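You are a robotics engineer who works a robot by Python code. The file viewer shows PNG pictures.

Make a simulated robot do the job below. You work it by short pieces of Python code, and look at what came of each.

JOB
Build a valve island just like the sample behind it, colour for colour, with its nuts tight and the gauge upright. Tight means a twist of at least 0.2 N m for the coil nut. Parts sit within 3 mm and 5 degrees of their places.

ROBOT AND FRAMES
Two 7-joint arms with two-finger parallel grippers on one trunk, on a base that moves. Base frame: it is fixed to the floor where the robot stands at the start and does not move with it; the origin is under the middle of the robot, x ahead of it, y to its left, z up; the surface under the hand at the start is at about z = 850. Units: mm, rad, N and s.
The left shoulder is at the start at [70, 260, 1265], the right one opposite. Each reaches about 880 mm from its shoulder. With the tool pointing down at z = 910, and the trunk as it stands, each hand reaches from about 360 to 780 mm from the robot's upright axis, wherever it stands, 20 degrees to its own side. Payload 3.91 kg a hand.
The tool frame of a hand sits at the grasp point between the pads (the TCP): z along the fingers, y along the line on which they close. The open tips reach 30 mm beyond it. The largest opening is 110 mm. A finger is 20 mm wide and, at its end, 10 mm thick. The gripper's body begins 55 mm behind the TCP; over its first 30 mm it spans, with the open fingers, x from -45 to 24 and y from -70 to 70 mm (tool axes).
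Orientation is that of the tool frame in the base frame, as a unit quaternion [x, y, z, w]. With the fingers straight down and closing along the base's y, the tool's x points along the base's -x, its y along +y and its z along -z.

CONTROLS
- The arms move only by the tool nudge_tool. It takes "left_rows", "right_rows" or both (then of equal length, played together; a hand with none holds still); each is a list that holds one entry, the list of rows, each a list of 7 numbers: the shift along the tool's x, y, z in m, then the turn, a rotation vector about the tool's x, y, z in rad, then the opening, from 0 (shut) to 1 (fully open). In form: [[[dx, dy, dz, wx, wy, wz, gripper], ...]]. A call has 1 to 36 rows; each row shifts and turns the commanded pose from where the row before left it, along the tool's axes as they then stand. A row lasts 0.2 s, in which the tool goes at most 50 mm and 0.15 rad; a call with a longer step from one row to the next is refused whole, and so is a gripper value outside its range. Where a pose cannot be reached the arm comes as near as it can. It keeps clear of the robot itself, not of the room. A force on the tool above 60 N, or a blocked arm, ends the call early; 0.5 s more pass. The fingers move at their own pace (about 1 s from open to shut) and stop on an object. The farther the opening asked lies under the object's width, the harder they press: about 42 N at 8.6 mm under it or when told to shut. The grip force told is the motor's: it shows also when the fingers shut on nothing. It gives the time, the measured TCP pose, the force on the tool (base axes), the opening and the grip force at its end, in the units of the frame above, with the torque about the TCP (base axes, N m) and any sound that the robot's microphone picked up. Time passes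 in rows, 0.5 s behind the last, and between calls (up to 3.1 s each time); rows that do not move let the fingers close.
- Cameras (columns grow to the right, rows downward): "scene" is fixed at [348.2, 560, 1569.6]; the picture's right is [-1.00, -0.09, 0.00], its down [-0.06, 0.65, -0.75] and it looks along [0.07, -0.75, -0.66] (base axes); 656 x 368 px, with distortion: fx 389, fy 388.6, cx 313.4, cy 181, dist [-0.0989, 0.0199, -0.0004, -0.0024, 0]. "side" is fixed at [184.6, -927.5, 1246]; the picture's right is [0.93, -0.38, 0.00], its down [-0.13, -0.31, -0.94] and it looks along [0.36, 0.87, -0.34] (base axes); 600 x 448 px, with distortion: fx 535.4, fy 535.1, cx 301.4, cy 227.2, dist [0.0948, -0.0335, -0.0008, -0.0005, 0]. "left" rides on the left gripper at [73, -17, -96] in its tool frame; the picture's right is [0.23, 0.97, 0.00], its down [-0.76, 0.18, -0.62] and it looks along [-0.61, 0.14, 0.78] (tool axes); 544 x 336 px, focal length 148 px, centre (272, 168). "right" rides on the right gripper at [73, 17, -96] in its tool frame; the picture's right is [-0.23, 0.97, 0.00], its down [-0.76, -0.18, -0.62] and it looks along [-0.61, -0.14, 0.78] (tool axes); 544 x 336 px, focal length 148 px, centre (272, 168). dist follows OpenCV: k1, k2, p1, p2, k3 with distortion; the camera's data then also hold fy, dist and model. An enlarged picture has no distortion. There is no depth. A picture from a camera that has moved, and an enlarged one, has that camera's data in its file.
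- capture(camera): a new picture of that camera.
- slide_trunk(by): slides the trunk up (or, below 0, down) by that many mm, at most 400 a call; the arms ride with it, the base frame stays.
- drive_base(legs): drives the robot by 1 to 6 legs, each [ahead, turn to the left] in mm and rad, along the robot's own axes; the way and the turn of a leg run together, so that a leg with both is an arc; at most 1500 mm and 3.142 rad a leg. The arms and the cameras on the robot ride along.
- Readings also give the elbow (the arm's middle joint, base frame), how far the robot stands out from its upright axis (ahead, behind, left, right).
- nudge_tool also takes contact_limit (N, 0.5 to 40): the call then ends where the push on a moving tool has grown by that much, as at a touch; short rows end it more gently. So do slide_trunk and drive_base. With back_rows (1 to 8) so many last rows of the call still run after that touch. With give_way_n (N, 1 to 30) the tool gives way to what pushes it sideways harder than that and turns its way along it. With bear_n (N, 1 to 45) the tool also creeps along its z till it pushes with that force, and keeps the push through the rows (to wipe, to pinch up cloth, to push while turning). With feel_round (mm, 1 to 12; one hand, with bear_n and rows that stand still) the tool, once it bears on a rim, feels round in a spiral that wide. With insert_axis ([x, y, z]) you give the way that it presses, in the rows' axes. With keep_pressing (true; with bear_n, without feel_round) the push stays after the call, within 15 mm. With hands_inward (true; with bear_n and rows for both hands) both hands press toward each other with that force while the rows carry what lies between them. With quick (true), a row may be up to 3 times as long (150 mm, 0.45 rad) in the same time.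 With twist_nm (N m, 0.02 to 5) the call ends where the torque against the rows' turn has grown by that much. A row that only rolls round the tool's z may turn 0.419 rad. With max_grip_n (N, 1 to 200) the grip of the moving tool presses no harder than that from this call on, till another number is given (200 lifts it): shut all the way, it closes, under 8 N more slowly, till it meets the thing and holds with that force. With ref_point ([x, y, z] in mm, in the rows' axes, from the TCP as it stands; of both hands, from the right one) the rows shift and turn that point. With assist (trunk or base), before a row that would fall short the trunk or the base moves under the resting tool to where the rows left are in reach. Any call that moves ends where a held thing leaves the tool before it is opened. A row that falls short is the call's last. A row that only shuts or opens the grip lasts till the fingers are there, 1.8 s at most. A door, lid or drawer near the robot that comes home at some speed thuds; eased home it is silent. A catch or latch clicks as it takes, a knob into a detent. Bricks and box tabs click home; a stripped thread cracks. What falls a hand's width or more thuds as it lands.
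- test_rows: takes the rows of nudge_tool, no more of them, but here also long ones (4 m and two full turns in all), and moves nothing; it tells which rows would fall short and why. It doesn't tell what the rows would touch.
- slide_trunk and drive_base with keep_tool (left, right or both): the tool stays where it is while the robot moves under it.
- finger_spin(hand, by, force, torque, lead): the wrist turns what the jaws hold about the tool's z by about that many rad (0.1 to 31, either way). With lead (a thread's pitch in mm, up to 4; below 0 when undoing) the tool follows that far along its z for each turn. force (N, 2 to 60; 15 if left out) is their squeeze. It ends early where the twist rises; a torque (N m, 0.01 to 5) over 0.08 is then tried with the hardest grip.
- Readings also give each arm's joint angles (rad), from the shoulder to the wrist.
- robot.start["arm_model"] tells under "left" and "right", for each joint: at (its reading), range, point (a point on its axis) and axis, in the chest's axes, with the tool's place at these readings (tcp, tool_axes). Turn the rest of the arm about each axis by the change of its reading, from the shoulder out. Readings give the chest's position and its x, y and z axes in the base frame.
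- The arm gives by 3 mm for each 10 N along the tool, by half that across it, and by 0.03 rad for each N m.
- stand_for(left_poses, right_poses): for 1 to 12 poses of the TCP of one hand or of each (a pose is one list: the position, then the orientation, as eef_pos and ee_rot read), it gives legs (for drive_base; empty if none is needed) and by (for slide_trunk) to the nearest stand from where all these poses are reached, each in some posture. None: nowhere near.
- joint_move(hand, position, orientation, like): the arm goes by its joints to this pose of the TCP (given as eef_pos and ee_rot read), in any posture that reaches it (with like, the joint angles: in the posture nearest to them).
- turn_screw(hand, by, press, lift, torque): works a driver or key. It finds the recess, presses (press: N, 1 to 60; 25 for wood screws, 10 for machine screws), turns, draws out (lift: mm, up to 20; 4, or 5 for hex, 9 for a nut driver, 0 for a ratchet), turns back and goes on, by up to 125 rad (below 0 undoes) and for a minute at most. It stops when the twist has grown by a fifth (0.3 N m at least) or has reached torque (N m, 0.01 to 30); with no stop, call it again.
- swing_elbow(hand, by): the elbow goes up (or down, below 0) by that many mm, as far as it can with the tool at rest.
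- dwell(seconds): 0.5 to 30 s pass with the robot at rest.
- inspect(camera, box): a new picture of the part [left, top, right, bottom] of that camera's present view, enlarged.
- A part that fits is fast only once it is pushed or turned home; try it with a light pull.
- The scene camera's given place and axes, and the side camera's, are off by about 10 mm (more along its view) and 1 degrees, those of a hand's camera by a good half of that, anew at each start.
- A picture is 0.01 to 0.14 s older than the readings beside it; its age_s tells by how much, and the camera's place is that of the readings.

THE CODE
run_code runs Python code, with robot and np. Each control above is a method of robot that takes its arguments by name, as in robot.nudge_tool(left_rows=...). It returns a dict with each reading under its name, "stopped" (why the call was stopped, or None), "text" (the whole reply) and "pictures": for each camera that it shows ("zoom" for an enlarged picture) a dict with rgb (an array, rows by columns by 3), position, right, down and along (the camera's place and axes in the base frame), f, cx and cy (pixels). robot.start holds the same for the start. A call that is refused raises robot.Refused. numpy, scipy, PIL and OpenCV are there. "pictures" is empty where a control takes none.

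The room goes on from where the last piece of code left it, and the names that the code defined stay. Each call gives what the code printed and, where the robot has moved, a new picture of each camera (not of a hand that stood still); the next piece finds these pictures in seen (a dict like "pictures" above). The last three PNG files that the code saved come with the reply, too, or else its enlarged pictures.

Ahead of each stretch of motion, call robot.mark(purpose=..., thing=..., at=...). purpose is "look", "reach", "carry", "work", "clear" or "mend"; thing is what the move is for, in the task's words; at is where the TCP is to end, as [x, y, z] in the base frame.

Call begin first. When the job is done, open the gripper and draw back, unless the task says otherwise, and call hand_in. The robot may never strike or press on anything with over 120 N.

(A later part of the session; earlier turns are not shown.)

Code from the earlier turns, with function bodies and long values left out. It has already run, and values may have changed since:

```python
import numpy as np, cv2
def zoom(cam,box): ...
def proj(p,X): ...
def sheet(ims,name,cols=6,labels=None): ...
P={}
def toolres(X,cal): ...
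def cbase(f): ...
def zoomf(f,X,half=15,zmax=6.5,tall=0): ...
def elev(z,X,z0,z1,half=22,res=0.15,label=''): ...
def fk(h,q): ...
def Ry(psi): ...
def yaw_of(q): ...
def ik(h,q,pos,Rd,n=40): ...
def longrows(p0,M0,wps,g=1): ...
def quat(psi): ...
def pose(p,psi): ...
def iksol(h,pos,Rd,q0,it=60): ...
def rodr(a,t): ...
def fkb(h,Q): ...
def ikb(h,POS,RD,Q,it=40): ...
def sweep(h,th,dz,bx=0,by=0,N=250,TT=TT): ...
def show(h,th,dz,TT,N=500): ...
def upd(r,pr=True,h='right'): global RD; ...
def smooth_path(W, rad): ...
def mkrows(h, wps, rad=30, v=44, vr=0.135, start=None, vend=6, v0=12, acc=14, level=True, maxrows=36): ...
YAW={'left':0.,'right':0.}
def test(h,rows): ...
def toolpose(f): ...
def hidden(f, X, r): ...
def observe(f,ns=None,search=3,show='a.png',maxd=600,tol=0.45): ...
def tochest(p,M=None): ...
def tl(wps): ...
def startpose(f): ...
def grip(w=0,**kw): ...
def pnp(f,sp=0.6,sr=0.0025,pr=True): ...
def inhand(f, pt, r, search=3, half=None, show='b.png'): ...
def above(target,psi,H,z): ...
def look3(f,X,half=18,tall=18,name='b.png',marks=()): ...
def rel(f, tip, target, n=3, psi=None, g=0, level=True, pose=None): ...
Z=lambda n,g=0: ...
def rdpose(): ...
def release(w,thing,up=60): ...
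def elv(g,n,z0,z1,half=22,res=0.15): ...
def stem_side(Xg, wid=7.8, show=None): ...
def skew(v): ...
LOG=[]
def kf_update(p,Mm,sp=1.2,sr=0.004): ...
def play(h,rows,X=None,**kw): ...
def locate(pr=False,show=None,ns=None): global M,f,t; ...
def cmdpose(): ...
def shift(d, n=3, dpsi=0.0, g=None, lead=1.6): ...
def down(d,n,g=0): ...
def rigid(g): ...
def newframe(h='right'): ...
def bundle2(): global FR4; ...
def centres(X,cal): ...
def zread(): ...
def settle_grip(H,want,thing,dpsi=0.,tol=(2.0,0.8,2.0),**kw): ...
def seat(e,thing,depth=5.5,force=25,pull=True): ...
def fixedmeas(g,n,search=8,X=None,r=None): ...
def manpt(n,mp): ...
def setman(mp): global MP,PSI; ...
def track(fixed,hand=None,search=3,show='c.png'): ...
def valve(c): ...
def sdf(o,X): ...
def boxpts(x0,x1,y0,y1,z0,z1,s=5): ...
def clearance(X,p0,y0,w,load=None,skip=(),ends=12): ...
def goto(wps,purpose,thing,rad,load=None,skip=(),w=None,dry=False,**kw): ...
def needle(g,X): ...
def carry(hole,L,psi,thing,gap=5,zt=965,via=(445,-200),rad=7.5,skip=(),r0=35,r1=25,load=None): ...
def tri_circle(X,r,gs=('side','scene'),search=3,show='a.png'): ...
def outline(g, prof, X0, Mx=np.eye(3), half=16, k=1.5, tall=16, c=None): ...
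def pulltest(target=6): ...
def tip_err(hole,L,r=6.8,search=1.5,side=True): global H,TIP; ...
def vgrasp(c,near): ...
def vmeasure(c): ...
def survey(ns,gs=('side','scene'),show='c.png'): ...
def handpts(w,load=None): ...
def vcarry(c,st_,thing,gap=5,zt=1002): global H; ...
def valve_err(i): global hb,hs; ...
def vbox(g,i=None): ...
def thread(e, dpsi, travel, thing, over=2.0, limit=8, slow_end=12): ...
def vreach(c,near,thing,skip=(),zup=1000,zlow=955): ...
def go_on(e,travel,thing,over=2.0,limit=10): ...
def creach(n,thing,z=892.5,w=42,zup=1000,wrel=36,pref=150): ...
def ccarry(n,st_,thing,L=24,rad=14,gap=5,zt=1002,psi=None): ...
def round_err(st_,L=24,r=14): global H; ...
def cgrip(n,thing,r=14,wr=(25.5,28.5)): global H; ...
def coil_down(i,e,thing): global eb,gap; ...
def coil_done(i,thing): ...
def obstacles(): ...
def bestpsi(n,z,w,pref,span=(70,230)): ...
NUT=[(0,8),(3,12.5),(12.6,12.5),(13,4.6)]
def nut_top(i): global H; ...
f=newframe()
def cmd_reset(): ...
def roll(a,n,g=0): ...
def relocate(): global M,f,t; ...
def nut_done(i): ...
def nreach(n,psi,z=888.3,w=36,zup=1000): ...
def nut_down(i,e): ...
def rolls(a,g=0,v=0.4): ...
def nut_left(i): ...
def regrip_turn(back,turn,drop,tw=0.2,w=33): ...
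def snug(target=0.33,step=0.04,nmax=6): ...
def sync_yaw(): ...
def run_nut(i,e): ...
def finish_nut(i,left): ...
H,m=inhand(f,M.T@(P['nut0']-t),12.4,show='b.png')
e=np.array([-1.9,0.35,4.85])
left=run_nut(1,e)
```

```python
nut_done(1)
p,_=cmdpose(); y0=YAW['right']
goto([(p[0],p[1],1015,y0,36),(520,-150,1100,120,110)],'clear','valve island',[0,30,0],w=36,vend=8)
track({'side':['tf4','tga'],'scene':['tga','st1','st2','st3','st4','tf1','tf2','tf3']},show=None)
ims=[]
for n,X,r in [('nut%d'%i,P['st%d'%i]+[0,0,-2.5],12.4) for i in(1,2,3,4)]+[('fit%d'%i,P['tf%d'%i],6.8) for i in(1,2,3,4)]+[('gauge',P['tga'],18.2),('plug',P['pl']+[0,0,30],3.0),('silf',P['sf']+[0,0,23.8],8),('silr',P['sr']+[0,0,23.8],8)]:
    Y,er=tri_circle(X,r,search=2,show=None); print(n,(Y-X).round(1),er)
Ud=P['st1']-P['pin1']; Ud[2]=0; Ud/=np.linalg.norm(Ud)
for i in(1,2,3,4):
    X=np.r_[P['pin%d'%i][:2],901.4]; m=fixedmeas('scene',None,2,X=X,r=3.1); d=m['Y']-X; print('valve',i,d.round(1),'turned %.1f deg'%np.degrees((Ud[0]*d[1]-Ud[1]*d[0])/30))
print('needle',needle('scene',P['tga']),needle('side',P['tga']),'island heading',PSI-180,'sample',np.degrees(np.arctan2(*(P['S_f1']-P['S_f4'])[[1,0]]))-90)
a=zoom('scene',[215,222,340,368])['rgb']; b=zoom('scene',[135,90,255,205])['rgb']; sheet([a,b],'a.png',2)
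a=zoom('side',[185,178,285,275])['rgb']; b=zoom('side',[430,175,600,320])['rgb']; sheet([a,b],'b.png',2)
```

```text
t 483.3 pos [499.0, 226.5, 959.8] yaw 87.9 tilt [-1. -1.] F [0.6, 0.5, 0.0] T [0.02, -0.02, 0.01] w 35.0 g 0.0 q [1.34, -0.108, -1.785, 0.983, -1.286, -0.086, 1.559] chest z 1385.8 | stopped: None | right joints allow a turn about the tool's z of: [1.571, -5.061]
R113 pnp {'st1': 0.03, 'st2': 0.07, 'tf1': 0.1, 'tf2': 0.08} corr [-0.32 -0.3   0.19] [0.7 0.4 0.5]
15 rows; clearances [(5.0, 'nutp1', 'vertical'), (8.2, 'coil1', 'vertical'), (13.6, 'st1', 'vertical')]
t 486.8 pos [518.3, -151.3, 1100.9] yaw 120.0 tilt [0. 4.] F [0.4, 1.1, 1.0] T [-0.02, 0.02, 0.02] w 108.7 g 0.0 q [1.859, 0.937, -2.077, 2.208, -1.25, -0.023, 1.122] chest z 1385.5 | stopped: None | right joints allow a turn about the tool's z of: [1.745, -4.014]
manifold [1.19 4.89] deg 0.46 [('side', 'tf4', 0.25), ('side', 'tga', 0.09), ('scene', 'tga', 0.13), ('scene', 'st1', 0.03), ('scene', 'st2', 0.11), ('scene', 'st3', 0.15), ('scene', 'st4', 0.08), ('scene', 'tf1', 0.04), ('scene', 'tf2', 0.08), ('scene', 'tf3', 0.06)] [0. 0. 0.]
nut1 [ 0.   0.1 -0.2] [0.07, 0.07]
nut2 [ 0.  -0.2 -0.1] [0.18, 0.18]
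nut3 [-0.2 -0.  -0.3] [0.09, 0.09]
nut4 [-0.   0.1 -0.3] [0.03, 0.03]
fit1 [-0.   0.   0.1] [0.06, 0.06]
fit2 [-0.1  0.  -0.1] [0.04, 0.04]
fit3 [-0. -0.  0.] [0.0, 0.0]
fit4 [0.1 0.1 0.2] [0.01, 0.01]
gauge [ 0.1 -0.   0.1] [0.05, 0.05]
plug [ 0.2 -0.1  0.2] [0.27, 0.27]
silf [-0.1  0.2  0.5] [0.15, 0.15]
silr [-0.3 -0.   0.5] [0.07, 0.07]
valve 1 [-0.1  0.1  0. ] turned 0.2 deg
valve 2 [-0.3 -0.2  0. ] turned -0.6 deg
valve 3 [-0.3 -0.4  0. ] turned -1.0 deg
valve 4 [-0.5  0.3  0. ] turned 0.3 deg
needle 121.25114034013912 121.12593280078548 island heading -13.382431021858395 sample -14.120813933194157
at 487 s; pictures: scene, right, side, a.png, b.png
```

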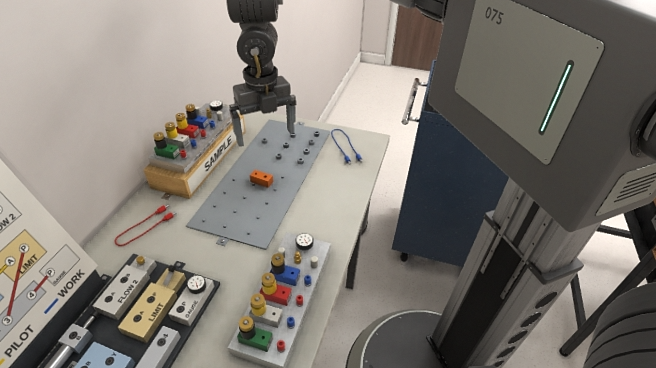

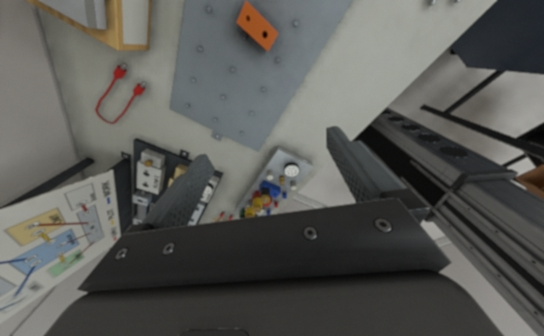

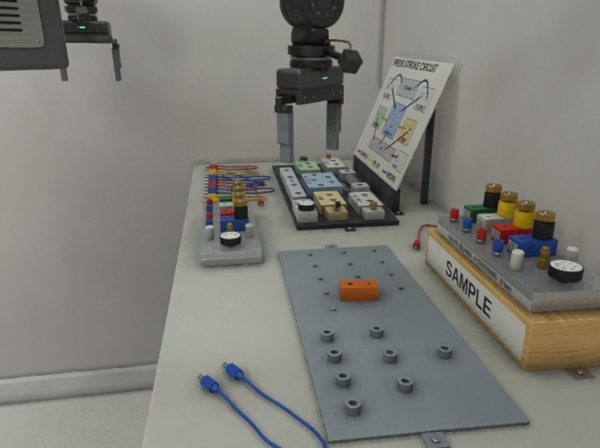

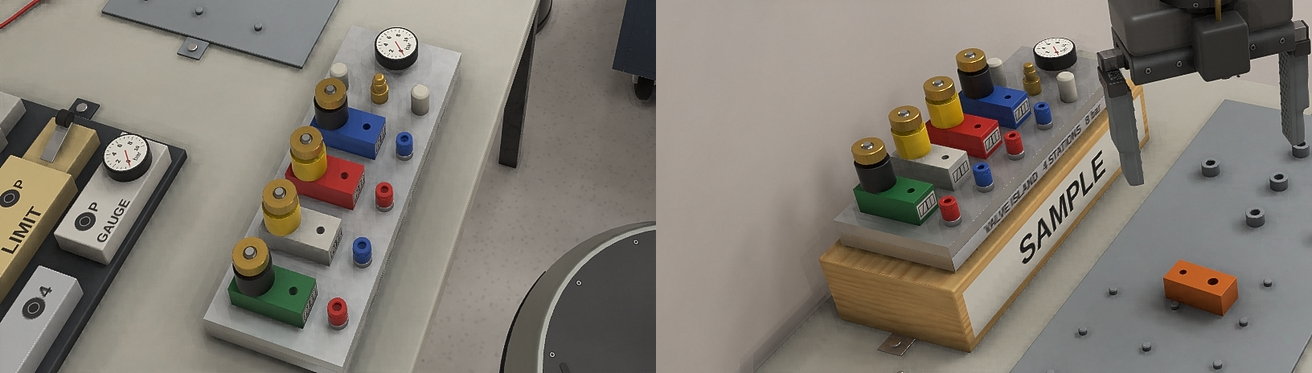

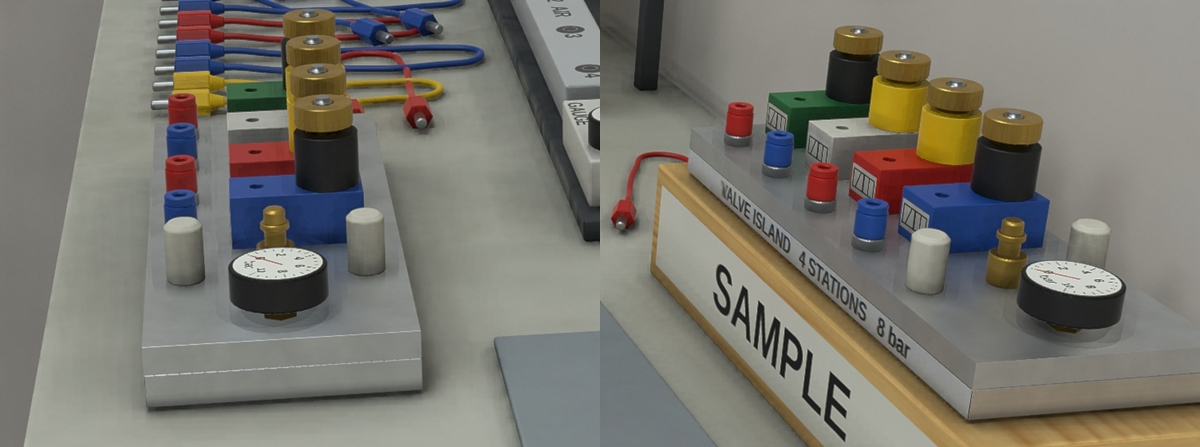

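```python
def face(g,c,psi):
    u=np.array([np.cos(np.radians(psi)),np.sin(np.radians(psi)),0]); v=np.array([-u[1],u[0],0]); z=zoomf(g,c,16,tall=14)
    s=np.arange(18,-18,-0.2); h=np.arange(15,-15,-0.2); G=c+s[None,:,None]*v+h[:,None,None]*np.array([0,0,1.])
    uv=proj(z,G.reshape(-1,3)).reshape(len(h),len(s),2).astype(np.float32); return cv2.remap(np.asarray(z['rgb']),uv[...,0],uv[...,1],cv2.INTER_CUBIC)
ims=[face('scene',np.r_[(P['pin%d'%i]-12*Ud)[:2],889.4],PSI-180) for i in(1,2,3,4)]
us=np.array([np.cos(np.radians(-14.1)),np.sin(np.radians(-14.1)),0])
ims+=[face('scene',np.r_[(P['S_f1']+(P['S_f4']-P['S_f1'])*k/3+22*us)[:2],960.],-14.1) for k in range(4)]
sheet(ims,'a.png',4)
print([(l[2]['time'],s) for l in LOG for s in l[2]['text'].split('\n') if s.startswith('heard')])
```

```text
[(39.9, 'heard: snap'), (54.3, 'heard: snap'), (69.1, 'heard: snap'), (84.7, 'heard: snap'), (85.9, 'heard: pop'), (89.3, 'heard: snap'), (104.8, 'heard: snap'), (119.1, 'heard: snap'), (132.6, 'heard: snap')]
at 487 s; pictures: a.png
```

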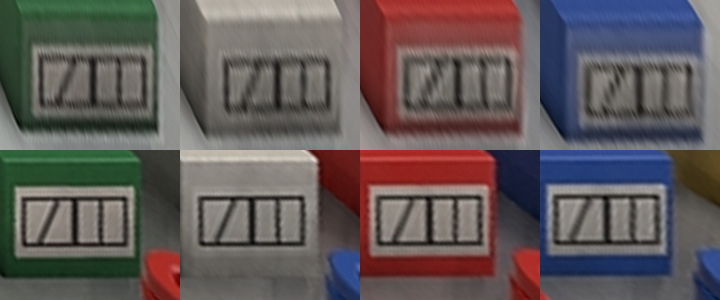

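Request:
hand_in()

```text
Handed in.
```

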